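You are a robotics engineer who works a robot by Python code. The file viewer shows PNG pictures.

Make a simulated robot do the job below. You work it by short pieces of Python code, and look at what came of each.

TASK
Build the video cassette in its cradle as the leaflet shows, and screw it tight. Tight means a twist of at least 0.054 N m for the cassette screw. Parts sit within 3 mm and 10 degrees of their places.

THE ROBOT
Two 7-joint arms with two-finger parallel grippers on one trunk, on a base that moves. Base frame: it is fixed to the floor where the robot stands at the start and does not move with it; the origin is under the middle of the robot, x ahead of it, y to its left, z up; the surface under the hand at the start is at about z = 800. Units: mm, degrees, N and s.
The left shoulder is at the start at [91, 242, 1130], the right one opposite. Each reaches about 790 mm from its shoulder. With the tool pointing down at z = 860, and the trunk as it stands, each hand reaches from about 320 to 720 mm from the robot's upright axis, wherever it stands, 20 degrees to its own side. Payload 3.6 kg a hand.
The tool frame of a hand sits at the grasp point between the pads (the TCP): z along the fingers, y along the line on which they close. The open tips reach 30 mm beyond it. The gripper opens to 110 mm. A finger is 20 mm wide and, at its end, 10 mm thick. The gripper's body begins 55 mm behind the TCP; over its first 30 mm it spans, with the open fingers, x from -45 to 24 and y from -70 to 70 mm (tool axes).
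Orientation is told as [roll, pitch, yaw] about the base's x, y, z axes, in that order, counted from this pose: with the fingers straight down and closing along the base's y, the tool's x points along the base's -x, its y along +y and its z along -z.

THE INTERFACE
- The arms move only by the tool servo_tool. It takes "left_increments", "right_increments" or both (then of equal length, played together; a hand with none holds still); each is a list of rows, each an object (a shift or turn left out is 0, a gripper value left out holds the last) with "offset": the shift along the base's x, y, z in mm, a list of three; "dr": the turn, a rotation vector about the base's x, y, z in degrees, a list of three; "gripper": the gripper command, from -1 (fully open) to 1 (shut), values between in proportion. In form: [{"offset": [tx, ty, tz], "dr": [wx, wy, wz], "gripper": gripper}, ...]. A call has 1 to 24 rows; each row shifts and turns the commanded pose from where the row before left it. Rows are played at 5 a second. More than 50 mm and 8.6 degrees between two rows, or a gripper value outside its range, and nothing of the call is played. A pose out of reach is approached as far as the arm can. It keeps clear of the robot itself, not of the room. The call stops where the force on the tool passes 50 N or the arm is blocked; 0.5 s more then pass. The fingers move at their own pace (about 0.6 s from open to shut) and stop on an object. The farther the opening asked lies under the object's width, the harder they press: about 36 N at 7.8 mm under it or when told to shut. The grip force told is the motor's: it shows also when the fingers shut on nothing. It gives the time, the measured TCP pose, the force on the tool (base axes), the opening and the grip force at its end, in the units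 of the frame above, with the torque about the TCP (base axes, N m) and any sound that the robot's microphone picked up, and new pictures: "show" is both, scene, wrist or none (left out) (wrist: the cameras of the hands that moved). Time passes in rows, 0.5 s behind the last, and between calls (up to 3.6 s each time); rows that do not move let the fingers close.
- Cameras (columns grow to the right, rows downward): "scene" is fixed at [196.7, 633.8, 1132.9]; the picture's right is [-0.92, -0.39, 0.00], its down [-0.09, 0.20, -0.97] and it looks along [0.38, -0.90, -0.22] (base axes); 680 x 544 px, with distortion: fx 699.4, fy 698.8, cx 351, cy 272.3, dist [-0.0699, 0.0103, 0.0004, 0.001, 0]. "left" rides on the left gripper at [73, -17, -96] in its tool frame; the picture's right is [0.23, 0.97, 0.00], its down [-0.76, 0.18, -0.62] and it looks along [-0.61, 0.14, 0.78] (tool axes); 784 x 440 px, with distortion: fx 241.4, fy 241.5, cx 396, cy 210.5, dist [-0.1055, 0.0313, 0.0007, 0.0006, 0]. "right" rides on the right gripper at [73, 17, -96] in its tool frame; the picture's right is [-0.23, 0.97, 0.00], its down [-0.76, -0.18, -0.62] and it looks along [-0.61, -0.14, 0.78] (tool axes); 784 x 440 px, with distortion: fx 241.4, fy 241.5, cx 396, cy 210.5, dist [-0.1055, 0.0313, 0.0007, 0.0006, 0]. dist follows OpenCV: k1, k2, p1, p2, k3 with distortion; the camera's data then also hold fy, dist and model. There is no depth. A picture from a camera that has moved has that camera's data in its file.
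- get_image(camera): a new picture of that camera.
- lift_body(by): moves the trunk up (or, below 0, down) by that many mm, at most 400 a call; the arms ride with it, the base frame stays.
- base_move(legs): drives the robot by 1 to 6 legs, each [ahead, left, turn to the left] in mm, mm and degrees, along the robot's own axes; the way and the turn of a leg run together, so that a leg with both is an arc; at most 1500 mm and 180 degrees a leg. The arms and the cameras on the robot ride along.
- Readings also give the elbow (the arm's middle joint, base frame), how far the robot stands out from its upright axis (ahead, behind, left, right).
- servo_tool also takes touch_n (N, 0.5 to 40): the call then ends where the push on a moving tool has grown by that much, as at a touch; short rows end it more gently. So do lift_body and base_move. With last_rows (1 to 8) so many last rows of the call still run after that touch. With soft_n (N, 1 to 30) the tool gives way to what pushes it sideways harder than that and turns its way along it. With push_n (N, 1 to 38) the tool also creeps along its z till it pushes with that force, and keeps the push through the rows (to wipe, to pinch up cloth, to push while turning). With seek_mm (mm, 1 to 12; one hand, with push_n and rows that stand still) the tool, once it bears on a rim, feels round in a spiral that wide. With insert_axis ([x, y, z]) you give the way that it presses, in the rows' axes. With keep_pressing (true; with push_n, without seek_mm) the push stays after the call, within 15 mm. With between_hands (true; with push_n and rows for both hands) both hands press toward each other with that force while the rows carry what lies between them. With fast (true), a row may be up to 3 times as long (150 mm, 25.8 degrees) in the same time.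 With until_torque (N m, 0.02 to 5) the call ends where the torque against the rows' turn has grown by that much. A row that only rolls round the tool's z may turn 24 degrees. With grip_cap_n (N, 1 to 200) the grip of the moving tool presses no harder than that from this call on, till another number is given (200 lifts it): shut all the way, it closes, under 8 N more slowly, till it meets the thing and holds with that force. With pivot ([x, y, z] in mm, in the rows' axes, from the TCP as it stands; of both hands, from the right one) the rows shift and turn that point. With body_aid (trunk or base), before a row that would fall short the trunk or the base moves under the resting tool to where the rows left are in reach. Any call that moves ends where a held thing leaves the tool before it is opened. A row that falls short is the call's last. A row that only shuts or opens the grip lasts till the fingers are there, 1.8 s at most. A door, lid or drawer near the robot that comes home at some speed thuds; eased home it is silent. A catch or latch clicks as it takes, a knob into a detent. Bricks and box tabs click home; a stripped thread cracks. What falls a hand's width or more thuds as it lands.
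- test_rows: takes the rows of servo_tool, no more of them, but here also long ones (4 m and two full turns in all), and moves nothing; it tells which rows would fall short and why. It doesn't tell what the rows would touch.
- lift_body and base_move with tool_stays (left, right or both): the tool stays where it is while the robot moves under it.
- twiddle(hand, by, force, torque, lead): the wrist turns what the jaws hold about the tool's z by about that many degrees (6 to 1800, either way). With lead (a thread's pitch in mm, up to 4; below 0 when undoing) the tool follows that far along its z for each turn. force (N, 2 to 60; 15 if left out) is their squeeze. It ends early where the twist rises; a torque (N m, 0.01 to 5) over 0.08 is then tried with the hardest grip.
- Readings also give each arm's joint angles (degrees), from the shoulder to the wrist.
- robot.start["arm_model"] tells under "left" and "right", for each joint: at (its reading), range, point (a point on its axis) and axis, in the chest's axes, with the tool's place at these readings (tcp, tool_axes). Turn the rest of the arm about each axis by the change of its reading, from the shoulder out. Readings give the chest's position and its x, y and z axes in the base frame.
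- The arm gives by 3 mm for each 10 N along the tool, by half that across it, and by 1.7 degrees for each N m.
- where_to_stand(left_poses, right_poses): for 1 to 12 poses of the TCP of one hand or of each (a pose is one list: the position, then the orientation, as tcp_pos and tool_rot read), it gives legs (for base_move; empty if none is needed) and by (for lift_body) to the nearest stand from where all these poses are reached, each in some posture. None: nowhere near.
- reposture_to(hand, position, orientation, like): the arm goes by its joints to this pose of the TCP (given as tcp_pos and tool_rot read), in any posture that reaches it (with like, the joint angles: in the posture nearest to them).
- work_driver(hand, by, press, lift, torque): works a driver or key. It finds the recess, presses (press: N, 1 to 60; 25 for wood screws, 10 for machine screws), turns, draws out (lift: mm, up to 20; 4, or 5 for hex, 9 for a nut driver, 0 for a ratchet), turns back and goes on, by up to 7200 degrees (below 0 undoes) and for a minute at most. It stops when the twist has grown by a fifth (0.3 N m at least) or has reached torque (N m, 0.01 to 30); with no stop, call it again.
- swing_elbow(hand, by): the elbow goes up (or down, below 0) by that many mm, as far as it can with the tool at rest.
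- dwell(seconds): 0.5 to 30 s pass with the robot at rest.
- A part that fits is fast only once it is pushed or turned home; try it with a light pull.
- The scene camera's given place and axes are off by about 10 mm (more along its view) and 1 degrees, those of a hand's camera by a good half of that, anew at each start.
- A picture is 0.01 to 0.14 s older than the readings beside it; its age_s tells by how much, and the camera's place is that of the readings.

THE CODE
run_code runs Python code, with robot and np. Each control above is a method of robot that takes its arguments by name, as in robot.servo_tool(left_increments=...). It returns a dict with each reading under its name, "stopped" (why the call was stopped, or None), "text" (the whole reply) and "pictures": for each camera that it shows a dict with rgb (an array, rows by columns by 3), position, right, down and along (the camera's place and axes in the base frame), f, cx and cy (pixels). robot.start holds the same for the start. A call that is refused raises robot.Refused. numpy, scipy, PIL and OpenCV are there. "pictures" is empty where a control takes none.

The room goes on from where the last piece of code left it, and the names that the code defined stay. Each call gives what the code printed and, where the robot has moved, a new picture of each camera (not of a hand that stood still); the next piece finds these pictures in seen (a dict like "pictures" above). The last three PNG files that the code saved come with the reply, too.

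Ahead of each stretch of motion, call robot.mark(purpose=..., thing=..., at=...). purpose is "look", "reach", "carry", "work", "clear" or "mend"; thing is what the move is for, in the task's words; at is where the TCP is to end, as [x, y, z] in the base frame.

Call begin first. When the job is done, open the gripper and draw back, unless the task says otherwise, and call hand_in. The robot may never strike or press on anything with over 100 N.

Request:
begin()

```text
The code runs in /workdir/runs/start0.
time: 0.0
left_tcp_pos: [404.5, 77.0, 1140.8]
left_tool_rot: [0.0, 0.1, 0.0]
left_ft_force: [-0.5, 1.2, 0.0]
left_torque: [0.04, 0.0, -0.02]
left_opening: 109.8
left_finger_force: 0.2
left_joint angles: [141.0, 26.1, -98.0, 106.3, 161.9, -109.7, 113.1]
left_elbow: [320.3, 353.2, 1314.5]
right_tcp_pos: [340.0, -233.8, 1097.8]
right_tool_rot: [0.1, 0.0, 0.1]
right_ft_force: [0.7, 0.0, 0.5]
right_torque: [0.05, -0.01, 0.03]
right_opening: 110.2
right_finger_force: 0.0
right_joint angles: [118.9, 59.3, -72.4, 132.8, -111.3, 135.9, -151.6]
right_elbow: [266.5, -493.8, 1191.6]
trunk travel left (down, up): [-246.0, 517.0]
robot x, y, heading: [-1.6, 1.8, -0.1]
stands out: [461.0, 270.0, 414.0, 563.0]
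chest position: [72.7, -0.1, 1132.4]
chest axes: [[0.9798, 0.0, -0.2002], [0.0, 1.0, 0.0001], [0.2002, -0.0001, 0.9798]]
at 0 s; pictures: scene, right, left
```

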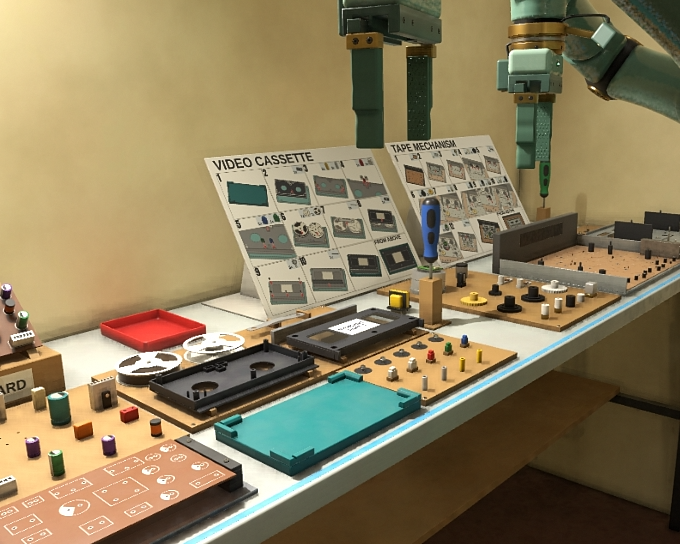

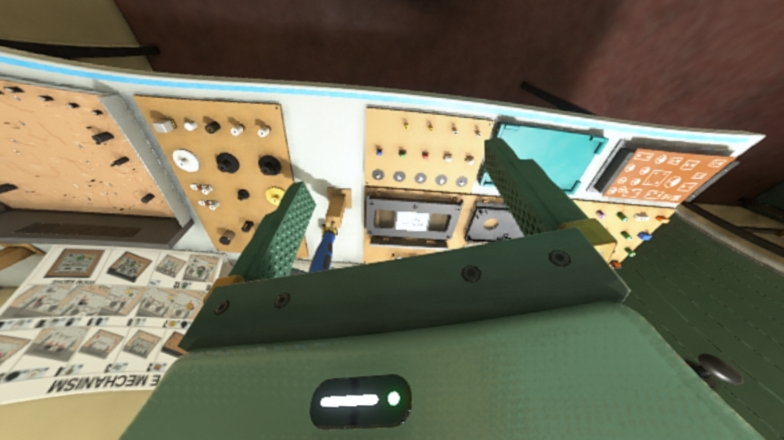

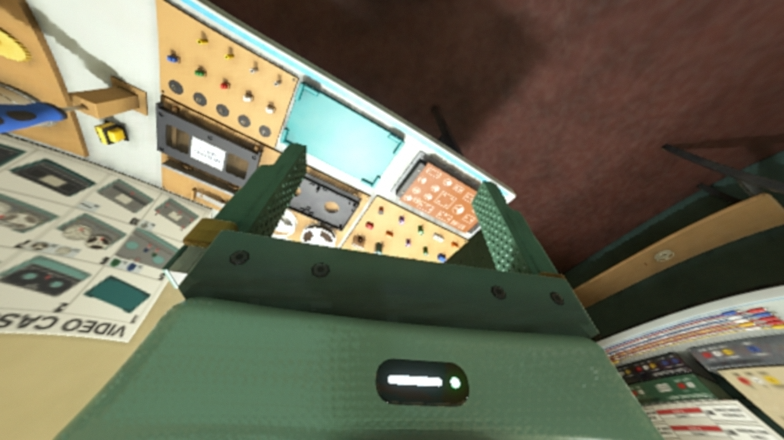

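```python
from PIL import Image
import cv2
print(robot.start.keys())
print(robot.start['arm_model'])
P=robot.start['pictures']
for k,v in P.items():
    print(k,{a:(b if a!='rgb' else b.shape) for a,b in v.items()})
def crop(img,x0,y0,x1,y1,s,name):
    c=img[y0:y1,x0:x1]
    c=cv2.resize(c,None,fx=s,fy=s,interpolation=cv2.INTER_CUBIC)
    Image.fromarray(c).save(name)
r=robot.get_image(camera='scene')
print(r.keys())
sc=P['scene']['rgb']
crop(sc,195,135,435,325,5,'a.png')
crop(sc,90,280,530,490,3,'b.png')
```

```text
dict_keys(['stopped', 'text', 'time', 'left_tcp_pos', 'left_tool_rot', 'left_ft_force', 'left_torque', 'left_opening', 'left_finger_force', 'left_joint angles', 'left_elbow', 'right_tcp_pos', 'right_tool_rot', 'right_ft_force', 'right_torque', 'right_opening', 'right_finger_force', 'right_joint angles', 'right_elbow', 'trunk travel left (down, up)', 'robot x, y, heading', 'stands out', 'chest position', 'chest axes', 'pictures', 'arm_model'])
{'left': {'at': [141.04, 26.13, -98.0, 106.3, 161.94, -109.69, 113.09], 'range': [[-66.0, 170.0], [-23.0, 147.0], [-147.0, 147.0], [2.0, 144.0], [-164.0, 164.0], [-164.0, 164.0], [-172.0, 172.0]], 'point': [[19.4, 173.8, 0.2], [19.4, 241.8, 0.2], [72.2, 283.0, 65.5], [206.5, 353.3, 225.4], [244.6, 268.3, 251.2], [285.5, 77.0, 260.2], [296.5, 77.0, 206.3]], 'axis': [[0.0, -1.0, 0.0001], [-0.778, 0.0001, 0.6283], [-0.5641, -0.4405, -0.6984], [0.7319, 0.1249, -0.6699], [-0.2086, 0.9769, -0.0457], [-0.881, 0.3393, 0.3297], [-0.2009, 0.0004, 0.9796]], 'slides': [False, False, False, False, False, False, False], 'tcp': [323.7, 76.9, 74.0], 'tool_axes': [[-0.9796, -0.0007, -0.2009], [-0.0006, 1.0, -0.0006], [0.2009, -0.0004, -0.9796]]}, 'right': {'at': [118.92, 59.29, -72.36, 132.76, -111.28, 135.91, -151.63], 'range': [[-66.0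, 170.0], [-23.0, 147.0], [-147.0, 147.0], [2.0, 144.0], [-164.0, 164.0], [-164.0, 164.0], [-172.0, 172.0]], 'point': [[19.3, -173.6, 0.2], [19.3, -241.6, 0.2], [61.2, -322.1, 23.3], [175.4, -495.6, 96.7], [206.9, -417.7, 144.3], [229.4, -233.4, 206.6], [240.5, -233.4, 152.7]], 'axis': [[0.0, -1.0, 0.0001], [0.4841, -0.0001, -0.875], [0.4469, -0.8597, 0.2473], [-0.6893, -0.1547, 0.7078], [0.1152, 0.9411, 0.3179], [-0.3029, 0.7619, -0.5725], [0.2003, -0.0001, -0.9797]], 'slides': [False, False, False, False, False, False, False], 'tcp': [267.5, -233.4, 20.5], 'tool_axes': [[-0.9797, 0.0001, -0.2003], [0.0001, 1.0, -0.0001], [0.2003, -0.0001, -0.9797]]}}
scene {'position': array([ 196.7,  633.8, 1132.9]), 'right': array([-0.9191, -0.3941,  0.    ]), 'down': array([-0.0875,  0.2041, -0.975 ]), 'along': array([ 0.3843, -0.8961, -0.222 ]), 'f': 699.4, 'cx': 351.0, 'cy': 272.3, 'fy': 698.8, 'dist': array([-0.0699,  0.0103,  0.0004,  0.001 ,  0.    ]), 'model': 'radial', 'age_s': 0.118, 'rgb': (544, 680, 3)}
right {'position': array([ 266.9, -216.8, 1195.8]), 'right': array([ 2.267e-01,  9.739e-01, -7.000e-04]), 'down': array([ 0.762 , -0.1769,  0.6231]), 'along': array([ 0.6067, -0.1417, -0.7822]), 'f': 241.4, 'cx': 396.0, 'cy': 210.5, 'fy': 241.5, 'dist': array([-0.1055,  0.0313,  0.0007,  0.0006,  0.    ]), 'model': 'radial', 'age_s': 0.024, 'rgb': (440, 784, 3)}
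left {'position': array([ 332.9,   58.9, 1236.3]), 'right': array([-2.273e-01,  9.738e-01, -3.000e-04]), 'down': array([0.7618, 0.178 , 0.6228]), 'along': array([ 0.6067,  0.1413, -0.7823]), 'f': 241.4, 'cx': 396.0, 'cy': 210.5, 'fy': 241.5, 'dist': array([-0.1055,  0.0313,  0.0007,  0.0006,  0.    ]), 'model': 'radial', 'age_s': 0.033, 'rgb': (440, 784, 3)}
dict_keys(['stopped', 'text', 'taken', 'pictures'])
at 0 s; pictures: a.png, b.png
```

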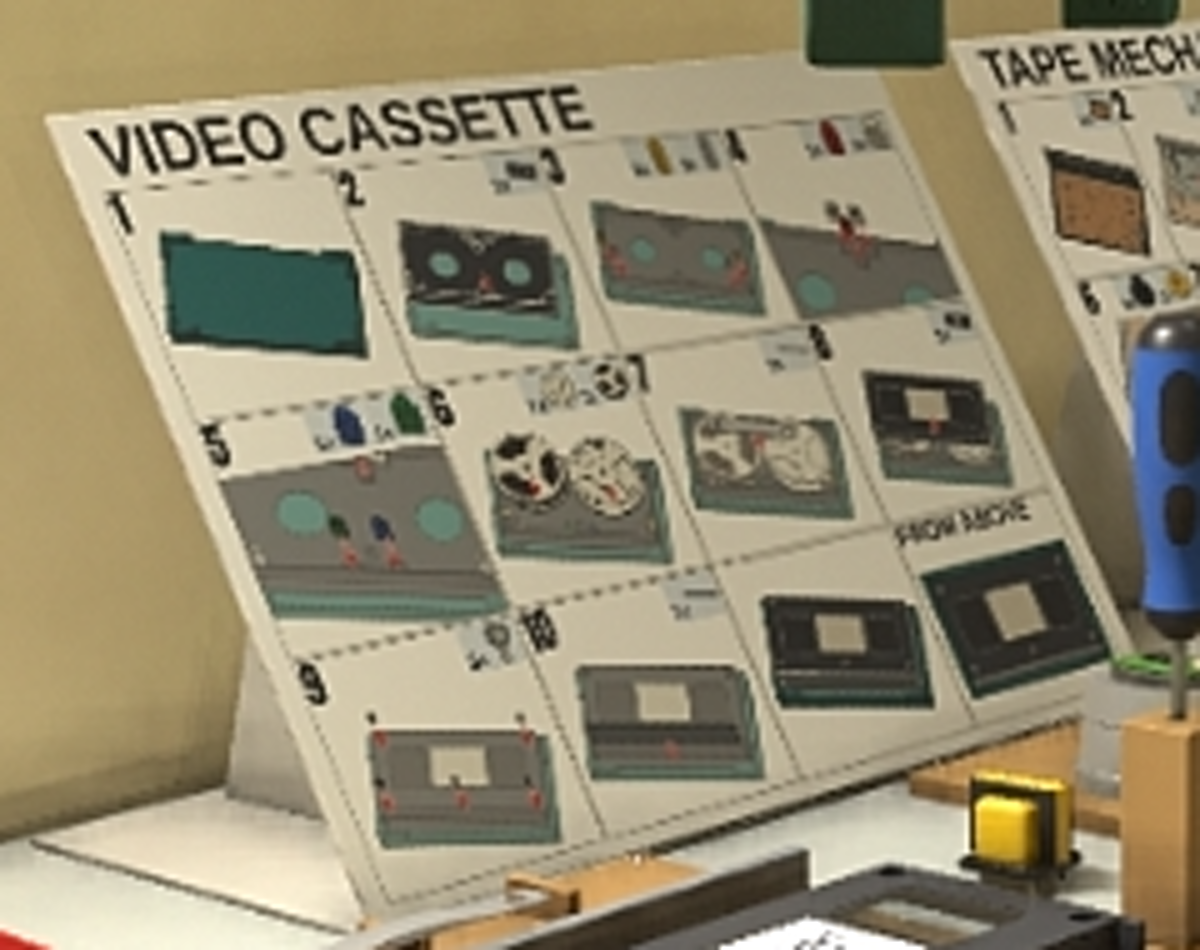

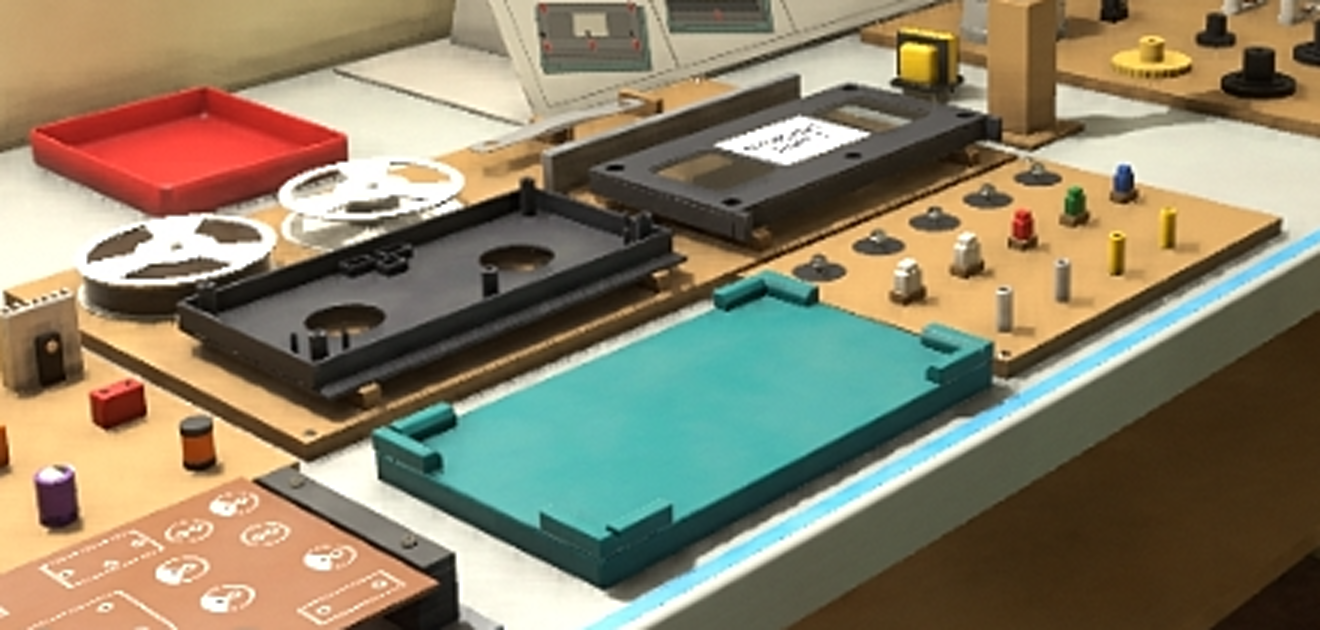

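```python
from scipy.spatial.transform import Rotation as Rot
def Kd(c):
    return np.array([[c['f'],0,c['cx']],[0,c['fy'],c['cy']],[0,0,1.]]),np.array(c['dist'],float)
def Rc(c):
    R=np.array([c['right'],c['down'],c['along']],float)
    u,s,vt=np.linalg.svd(R); return u@vt
def proj(c,X):
    X=np.atleast_2d(np.array(X,float)); q=(X-c['position'])@Rc(c).T
    x=q[:,0]/q[:,2]; y=q[:,1]/q[:,2]; k1,k2,p1,p2,k3=c['dist']
    r2=x*x+y*y; d=1+k1*r2+k2*r2**2+k3*r2**3
    xd=x*d+2*p1*x*y+p2*(r2+2*x*x); yd=y*d+p1*(r2+2*y*y)+2*p2*x*y
    return np.c_[c['f']*xd+c['cx'],c['fy']*yd+c['cy']]
def ray(c,u,v):
    K,d=Kd(c)
    p=cv2.undistortPointsIter(np.array([[[u,v]]],float),K,d,None,None,(3,100,1e-9))[0,0]
    r=Rc(c).T@np.array([p[0],p[1],1]); return r/np.linalg.norm(r)
def onz(c,u,v,z):
    r=ray(c,u,v); return c['position']+r*(z-c['position'][2])/r[2]
def tri(obs):
    A=np.zeros((3,3)); b=np.zeros(3)
    for c,u,v in obs:
        r=ray(c,u,v); M=np.eye(3)-np.outer(r,r); A+=M; b+=M@c['position']
    X=np.linalg.solve(A,b)
    return X,[np.round(proj(c,X)[0]-[u,v],1) for c,u,v in obs]
def avg(cam,n=8):
    ps=[robot.get_image(camera=cam)['pictures'][cam] for i in range(n)]
    c=dict(ps[-1]); c['rgb']=np.mean([p['rgb'].astype(float) for p in ps],0).round().astype(np.uint8); return c
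S0=avg('scene',12); L0=avg('left',8); R0=avg('right',8)
print(robot.get_image(camera='scene')['text'])
def rect(img,pts,W,H,name):
    M=cv2.getPerspectiveTransform(np.float32(pts),np.float32([[0,0],[W,0],[W,H],[0,H]]))
    o=cv2.warpPerspective(img,M,(W,H),flags=cv2.INTER_LANCZOS4); Image.fromarray(o).save(name); return o
rect(S0['rgb'],[[204,157.5],[367,143],[424,275],[268,321]],1600,1150,'a.png')
crop(L0['rgb'][::-1,::-1],784-330,440-350,784,440,4,'b.png')
crop(R0['rgb'][::-1,::-1],784-640,440-300,784-290,440-80,4,'c.png')
```

```text
taken
at 0 s; pictures: a.png, b.png, c.png
```

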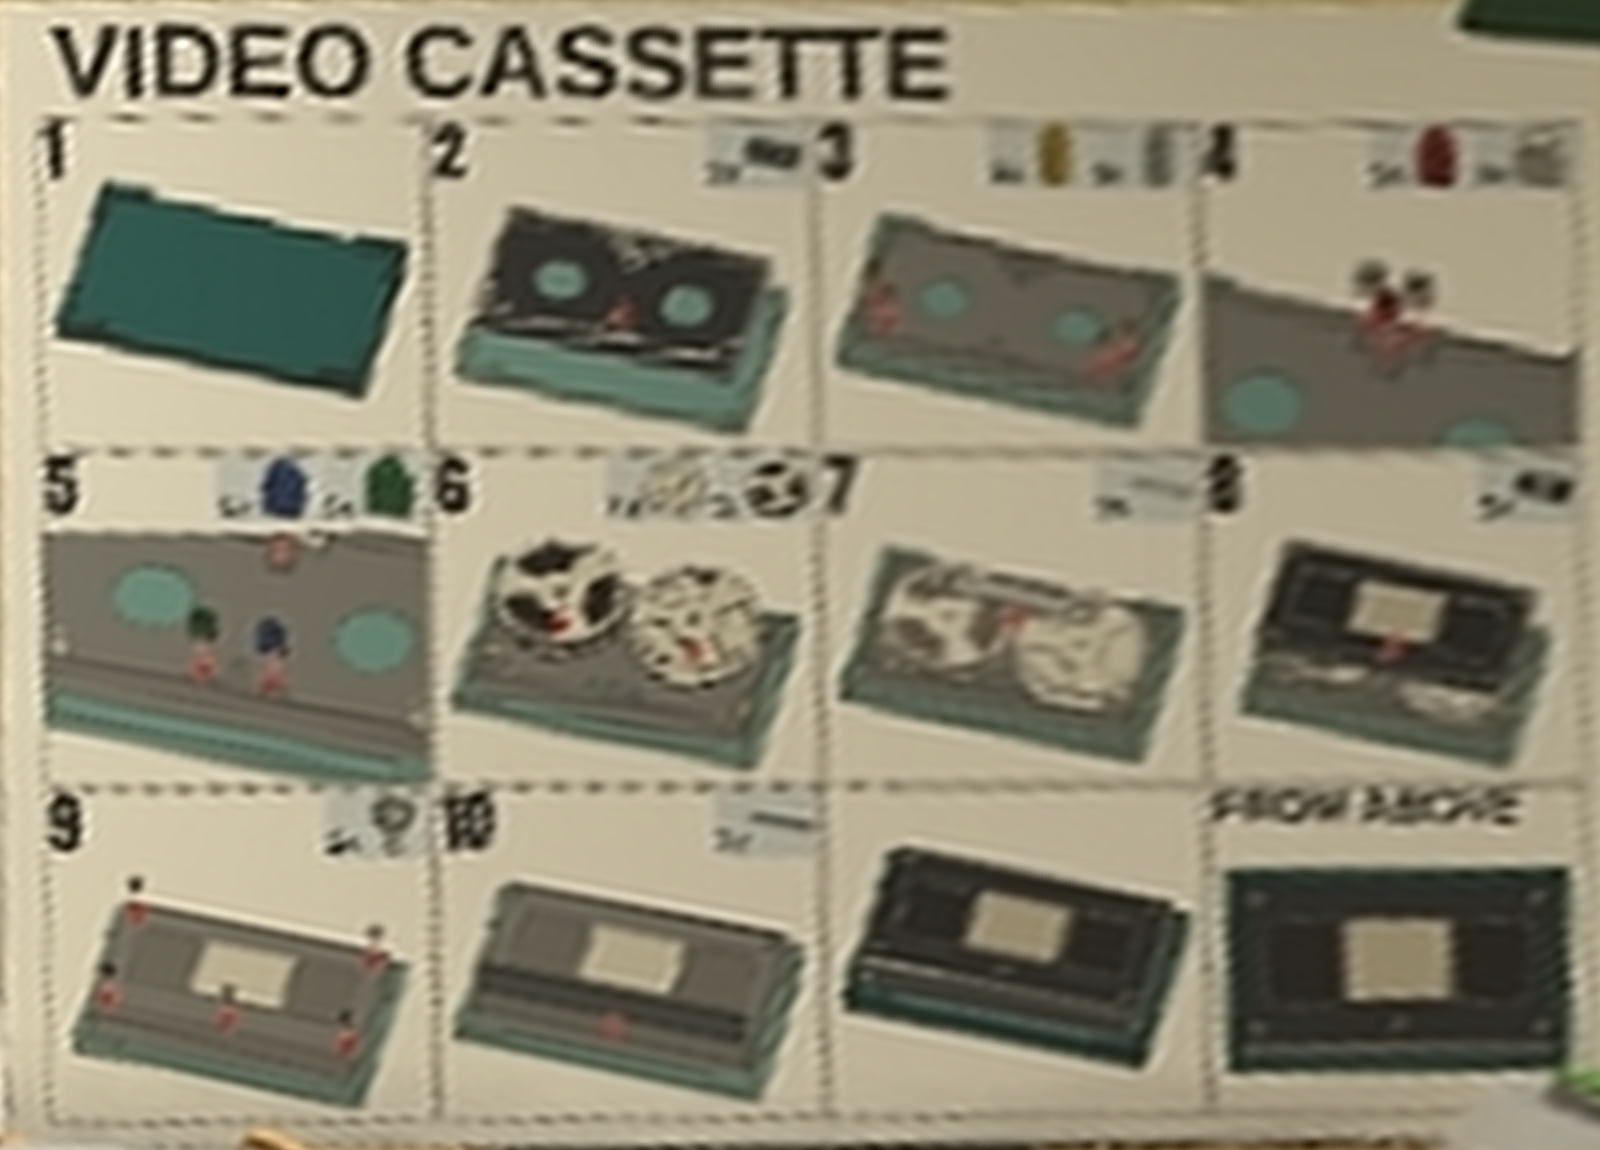

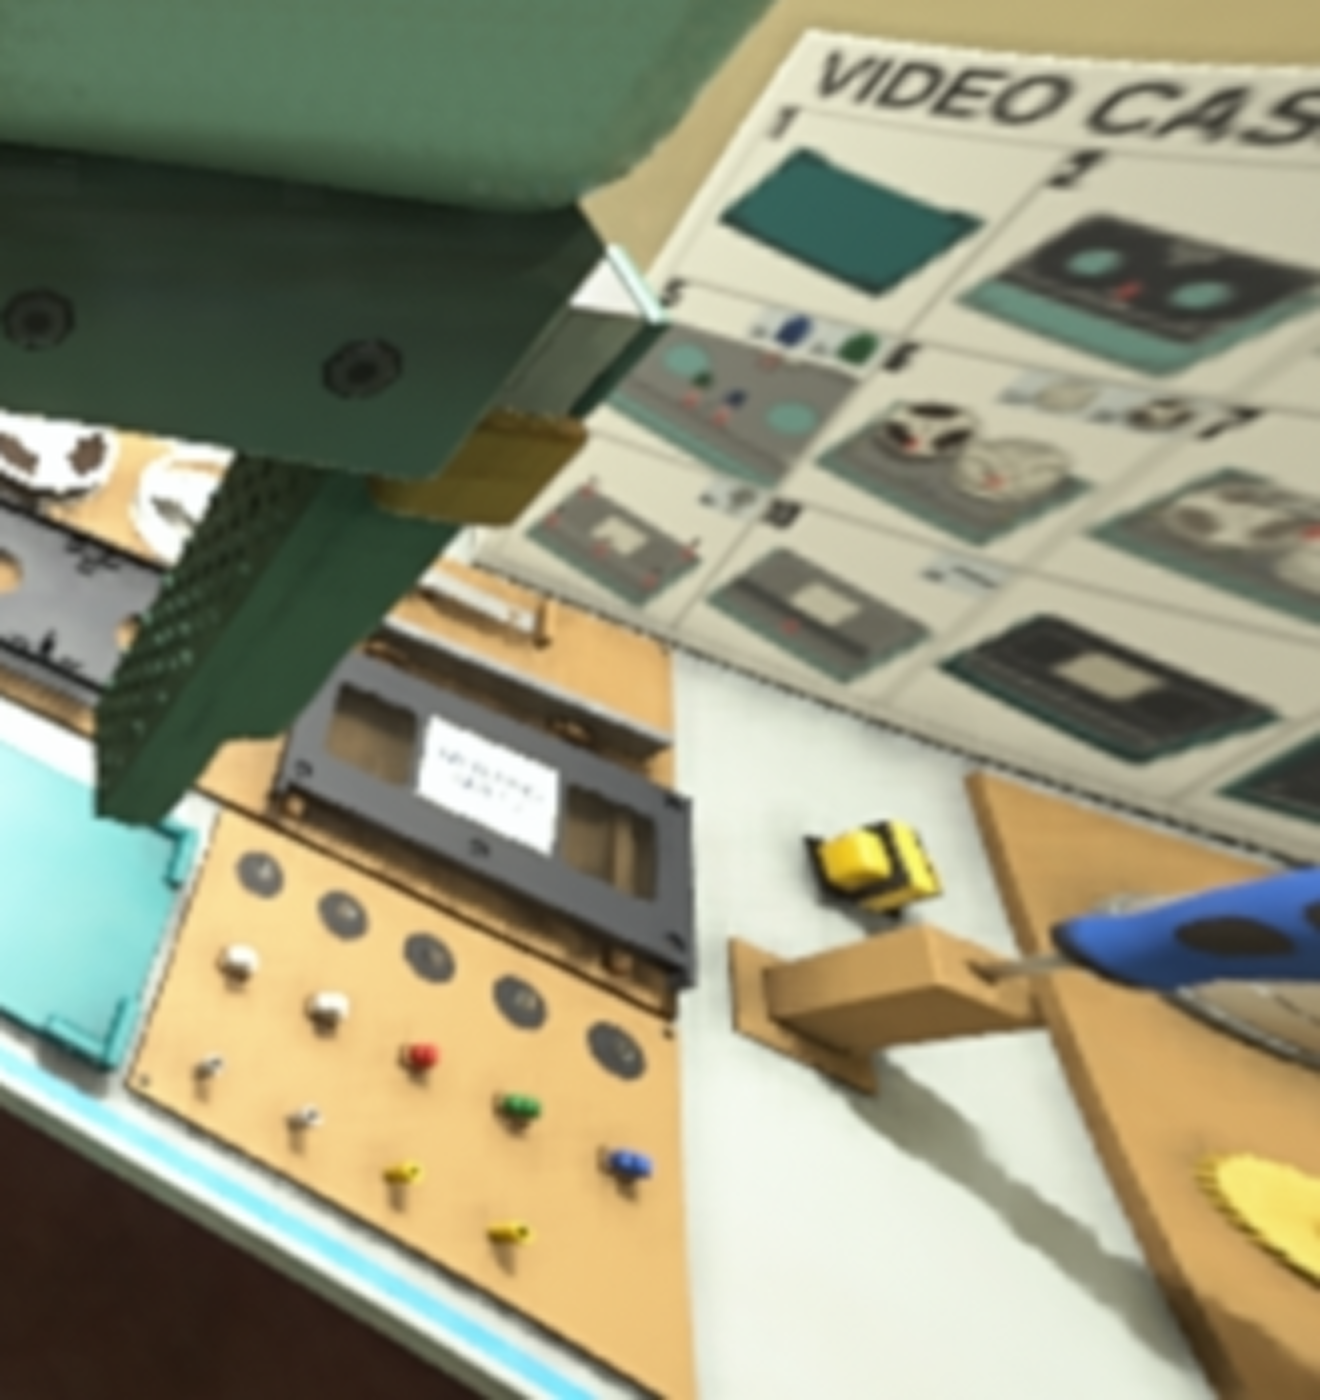

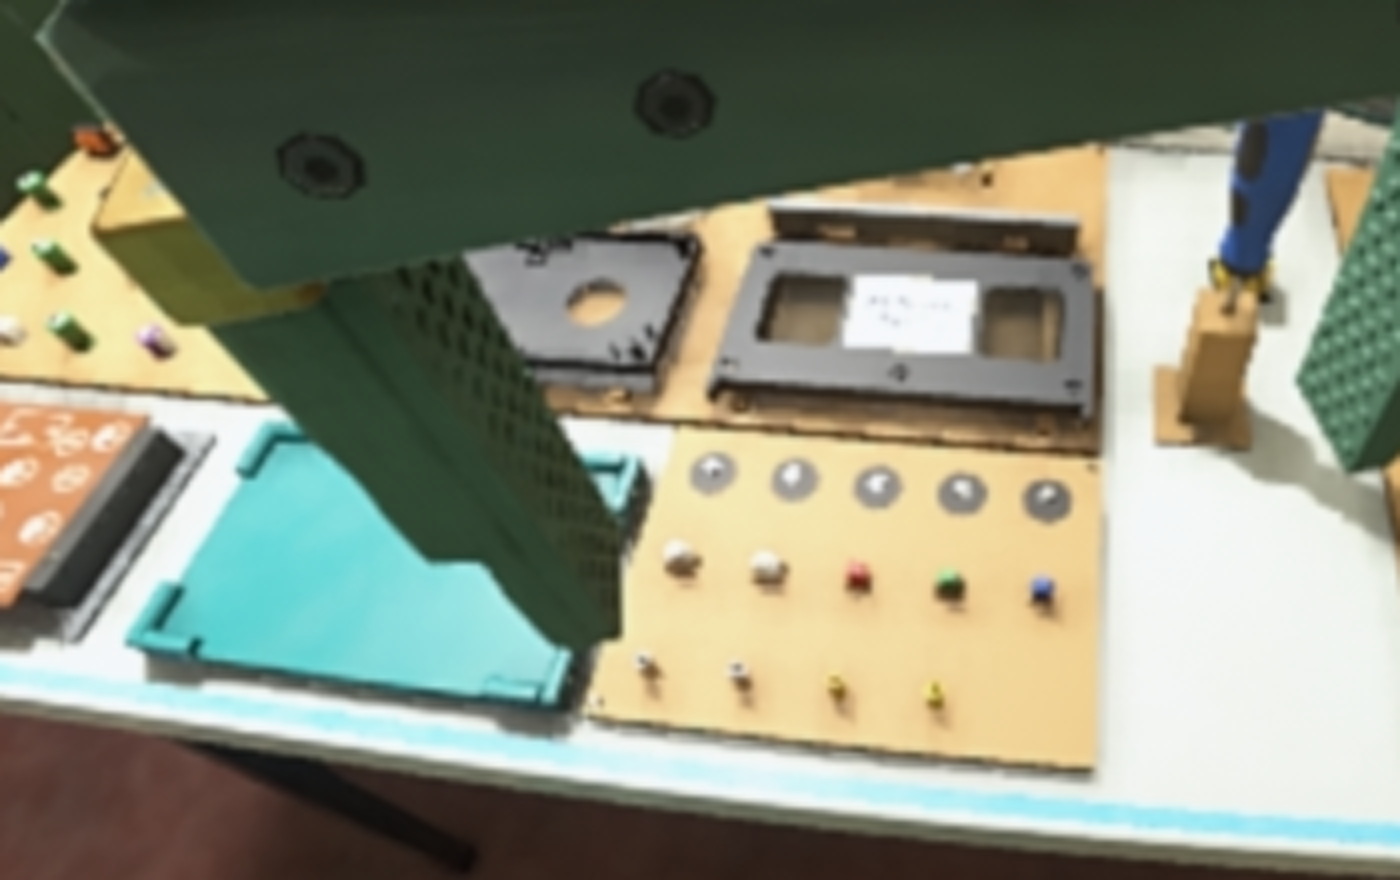

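```python
from PIL import ImageDraw
def ortho(c,z,xr,yr,s,name=None,grid=20,lab=True):
    # picture: up=+x, left=+y
    xs=np.arange(xr[1],xr[0],-1/s); ys=np.arange(yr[1],yr[0],-1/s)
    Y,X=np.meshgrid(ys,xs)
    Pp=np.c_[X.ravel(),Y.ravel(),np.full(X.size,z)]
    uv=proj(c,Pp).astype(np.float32)
    q=(Pp-c['position'])@Rc(c).T
    bad=(q[:,2]<1)|((q[:,0]**2+q[:,1]**2)/q[:,2]**2>6); uv[bad]=-100
    o=cv2.remap(c['rgb'],uv[:,0].reshape(X.shape),uv[:,1].reshape(X.shape),cv2.INTER_CUBIC)
    im=Image.fromarray(o); d=ImageDraw.Draw(im,'RGBA')
    if grid:
        for x in np.arange(np.ceil(xr[0]/grid)*grid,xr[1],grid):
            v=(xr[1]-x)*s; d.line([(0,v),(im.width,v)],fill=(255,0,255,70)); d.text((2,v),str(int(x)),fill=(255,0,0,255))
        for y in np.arange(np.ceil(yr[0]/grid)*grid,yr[1],grid):
            u=(yr[1]-y)*s; d.line([(u,0),(u,im.height)],fill=(255,0,255,70)); d.text((u+2,2),str(int(y)),fill=(255,0,0,255))
    if name: im.save(name)
    return np.array(im)
# triangulate some points
def fromflip(x0,y0,s,u,v): # crop of flipped picture
    return 783-(x0+(u+.5)/s-.5), 439-(y0+(v+.5)/s-.5)
Lp=lambda u,v:(L0,)+fromflip(784-330,440-350,4,u,v)
Rp=lambda u,v:(R0,)+fromflip(784-640,440-300,4,u,v)
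Sp=lambda u,v:(S0,90+(u+.5)/3-.5,280+(v+.5)/3-.5)
pts={'disc1':[Lp(260,873),Rp(712,472),Sp(819,270)],'disc5':[Lp(616,1050),Rp(1047,500),Sp(1037,177)],
'red':[Lp(422,1055),Rp(858,574),Sp(1022,218)],'blue':[Lp(632,1163),Rp(1043,587),Sp(1123,173)],
'boardcorner':[Lp(124,1083),Rp(586,712),Sp(1003,362)],'lidhole':[Lp(480,848),Rp(898,372),Sp(853,156)]}
for k,o in pts.items():
    X,e=tri(o); print(k,X.round(1),e,' LR:',tri(o[:2])[0].round(1))
ortho(S0,806,(250,750),(-300,300),2.5,'a.png',50)
ortho(L0,806,(250,750),(-300,300),2.5,'b.png',50)
ortho(R0,806,(250,750),(-300,300),2.5,'c.png',50);
```

```text
disc1 [ 525.6 -148.6  811.7] [array([-3.3, -5.5]), array([1.6, 0.2]), array([-7. , -0.5])]  LR: [ 539.3 -149.3  795.6]
disc5 [ 474.4 -296.5  814.1] [array([-6.5, -7.5]), array([ 1.6, -0.1]), array([-7.3,  0.4])]  LR: [ 489.1 -305.2  792.5]
red [ 453.6 -206.7  824. ] [array([-5.9, -7.2]), array([2.3, 0.3]), array([-7.1,  1.2])]  LR: [ 466.6 -210.9  802.2]
blue [ 428.5 -280.8  825.6] [array([-8.5, -9.1]), array([ 2. , -0.3]), array([-7.6,  1.2])]  LR: [ 441.4 -289.3  802.5]
boardcorner [424.1 -88.2 808.3] [array([-3.9, -6.6]), array([2.3, 0.3]), array([-7.6,  1. ])]  LR: [433.8 -86.6 789.9]
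lidhole [ 547.5 -242.7  832.8] [array([-4.2, -5.7]), array([1.5, 0. ]), array([-6.7, -0.5])]  LR: [ 563.5 -247.6  815.8]
at 0 s; pictures: a.png, b.png, c.png
```

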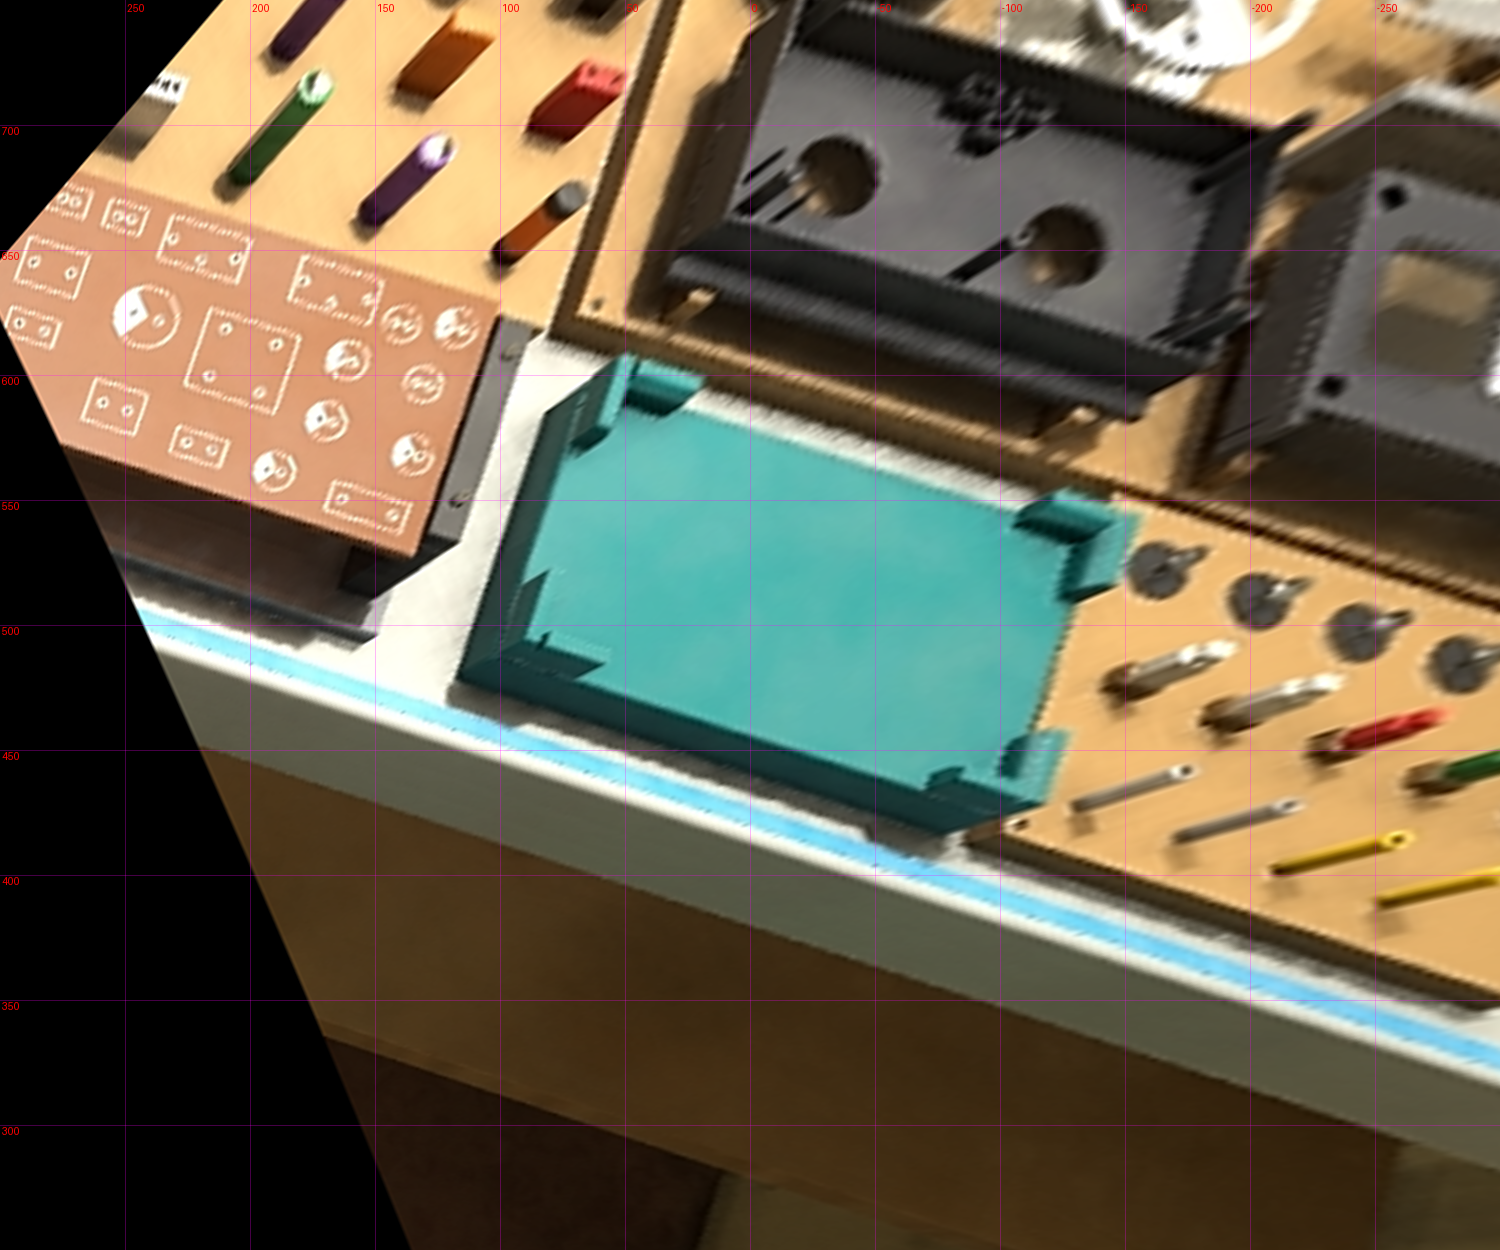

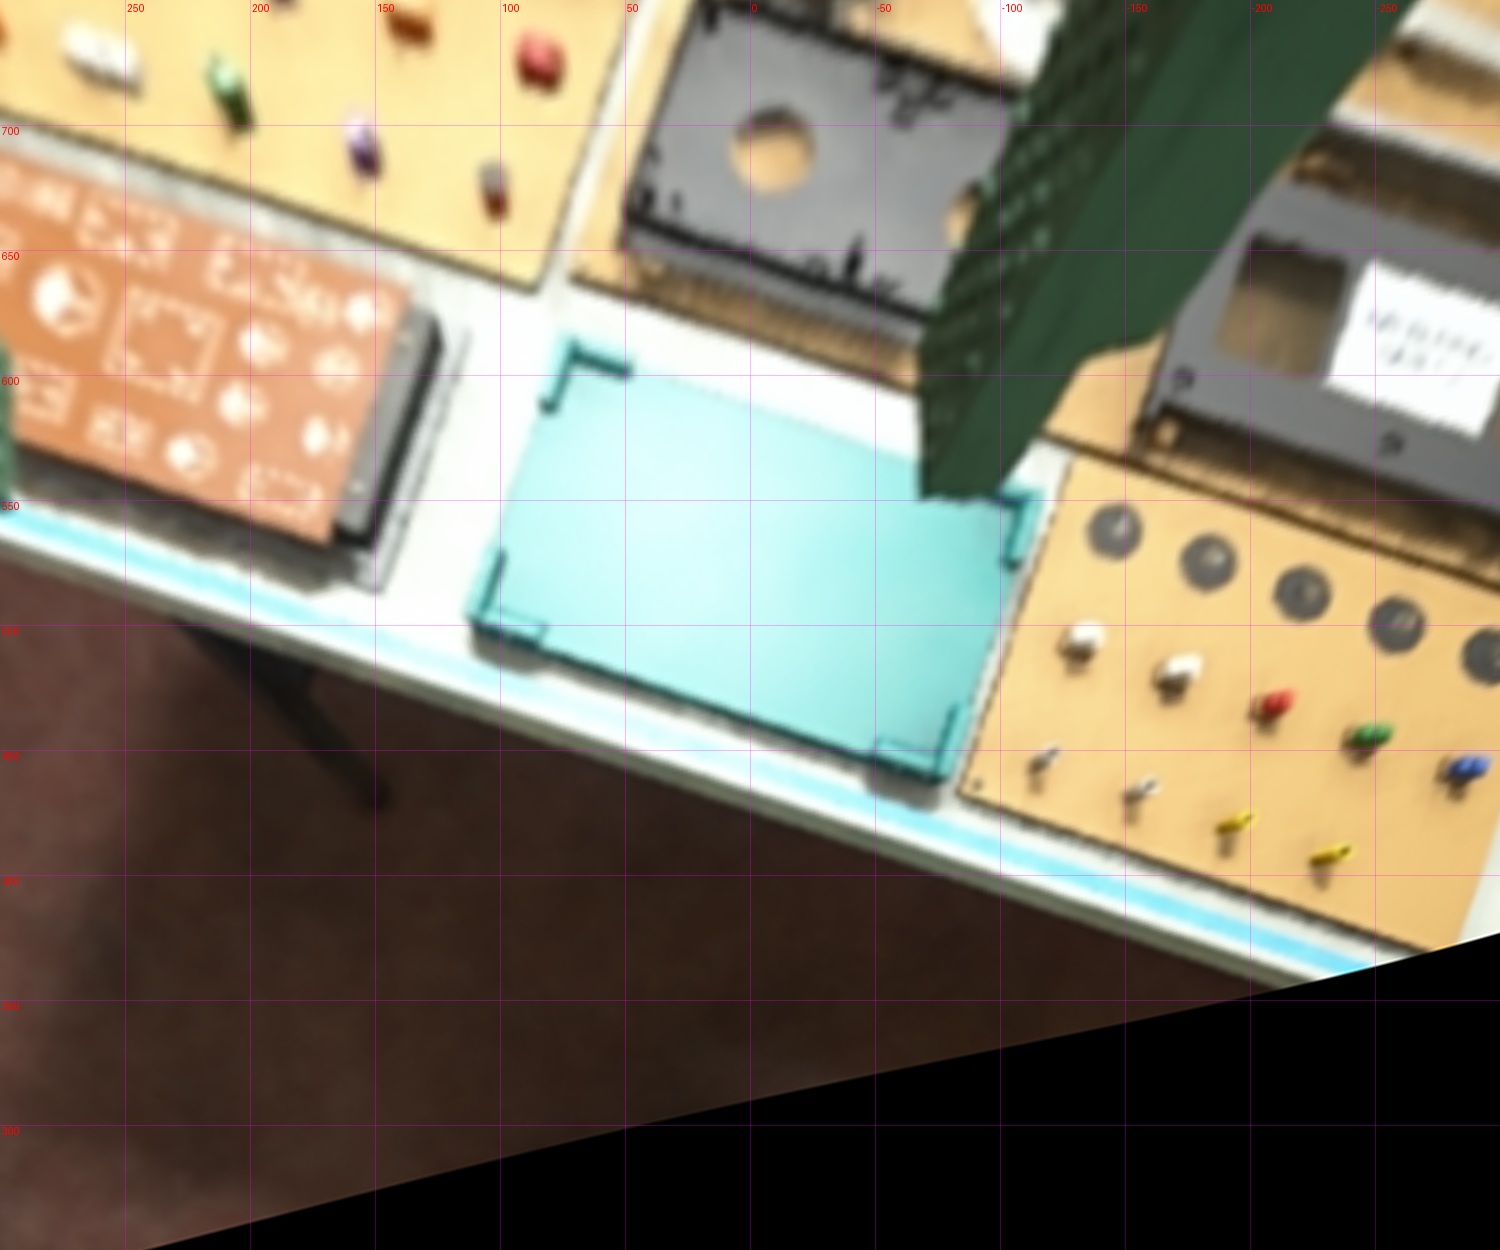

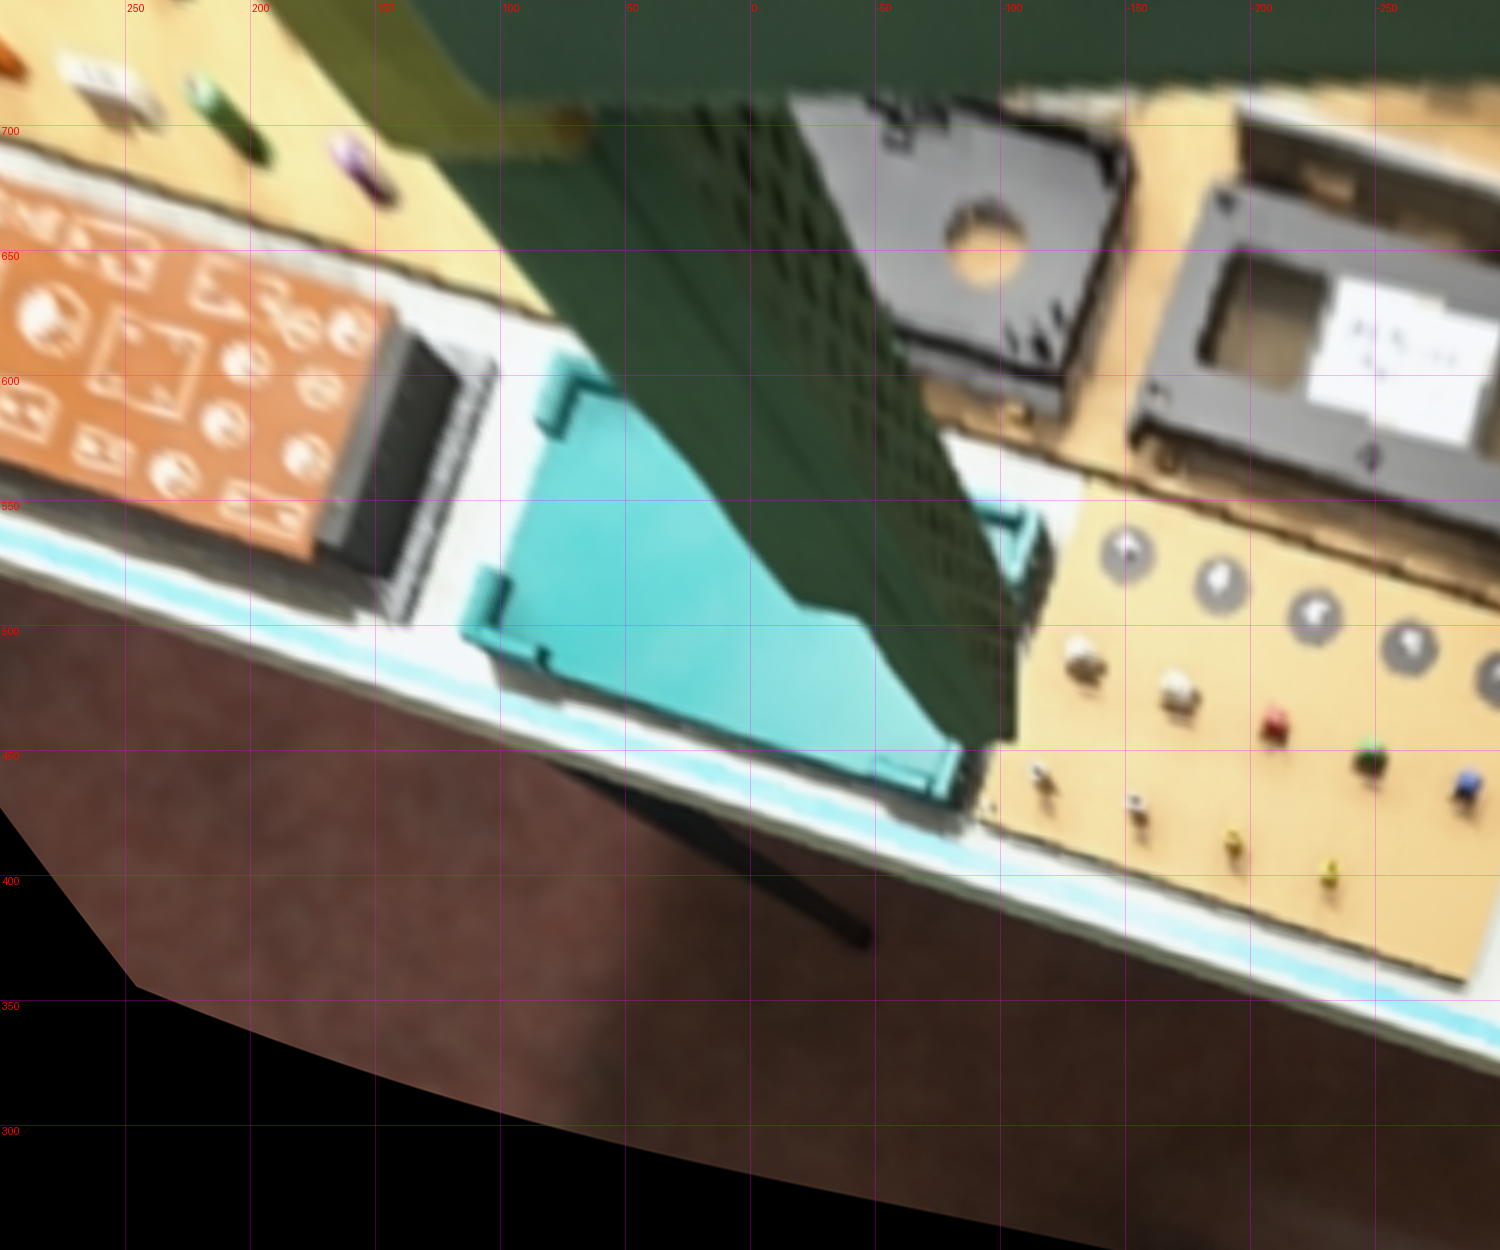

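```python
TH=-18.3
def T2B(u,v,z=None):
    c,s=np.cos(np.radians(TH)),np.sin(np.radians(TH))
    return np.array([c*u-s*v,s*u+c*v]+([] if z is None else [z]))
def B2T(p):
    c,s=np.cos(np.radians(TH)),np.sin(np.radians(TH)); p=np.array(p,float)
    q=p.copy(); q[...,0]=c*p[...,0]+s*p[...,1]; q[...,1]=-s*p[...,0]+c*p[...,1]; return q
for k,(u,v,z) in dict(reelfull=(149,361.5,828),reelempty=(214,340,828),spring=(278,320,820),door=(315,323,830),drvtop=(430,198,1000),holdertop=(431,279,885),leafBL=(268,321,800),leafBR=(424,275,800)).items():
    X=onz(S0,u,v,z); print(k,X.round(),B2T(X).round())
# leaflet top-left corner and driver by triangulation
print('leafTL',tri([Lp(808,30),(S0,204,157.5)]))
print('drv shaft',tri([Lp(990,968),Rp(1232,308),(S0,431,278.5)]))
print('drv handle low',tri([Lp(1060,940),Rp(1240,272),(S0,430.5,262)]))
crop(S0['rgb'],100,290,330,430,6,'a.png')
crop(S0['rgb'],270,190,520,400,6,'b.png')
Lposes=[[660,-50,845,0,0,TH-90],[520,-3,845,0,0,TH-90],[775,-25,850,0,0,TH],[745,-130,850,0,0,TH]]
Rposes=[[435,-115,845,0,0,TH],[400,-232,845,0,0,TH],[510,75,860,0,0,TH],[560,-15,860,0,0,TH],[595,-265,850,0,0,TH+90],[735,-290,845,0,0,TH+90],[520,-3,860,0,0,TH+90],[545,-385,990,0,0,TH]]
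print(robot.where_to_stand(left_poses=Lposes,right_poses=Rposes))
```

```text
reelfull [759. -29. 828.] [730. 211. 828.]
reelempty [ 732. -135.  828.] [738. 102. 828.]
spring [ 711. -278.  820.] [762. -41. 820.]
door [ 637. -257.  830.] [685. -44. 830.]
drvtop [ 522. -448. 1000.] [ 637. -262. 1000.]
holdertop [ 495. -372.  885.] [ 587. -198.  885.]
leafBL [ 756. -324.  800.] [820. -71. 800.]
leafBR [ 621. -747.  800.] [ 824. -514.  800.]
leafTL (array([ 867.72600148, -320.34313796, 1067.80404492]), [array([ 0.8, -2.7]), array([-1.4, -2.3])])
drv shaft (array([ 511.28264   , -386.70741981,  881.22682518]), [array([-13.6, -10.3]), array([ 1.7, -0.3]), array([-7.6, -0. ])])
drv handle low (array([ 512.19057815, -383.64523124,  906.81526554]), [array([-19. , -13.2]), array([2.5, 1. ]), array([-7.8,  0.8])])
{'stopped': None, 'text': 'legs: [[225.0, 0.0, 0.0], [0.0, 0.0, -15.0]]\nby: 100.0', 'legs': [[225.0, 0.0, 0.0], [0.0, 0.0, -15.0]], 'by': 100.0, 'pictures': {}}
at 0 s; pictures: scene, a.png, b.png
```

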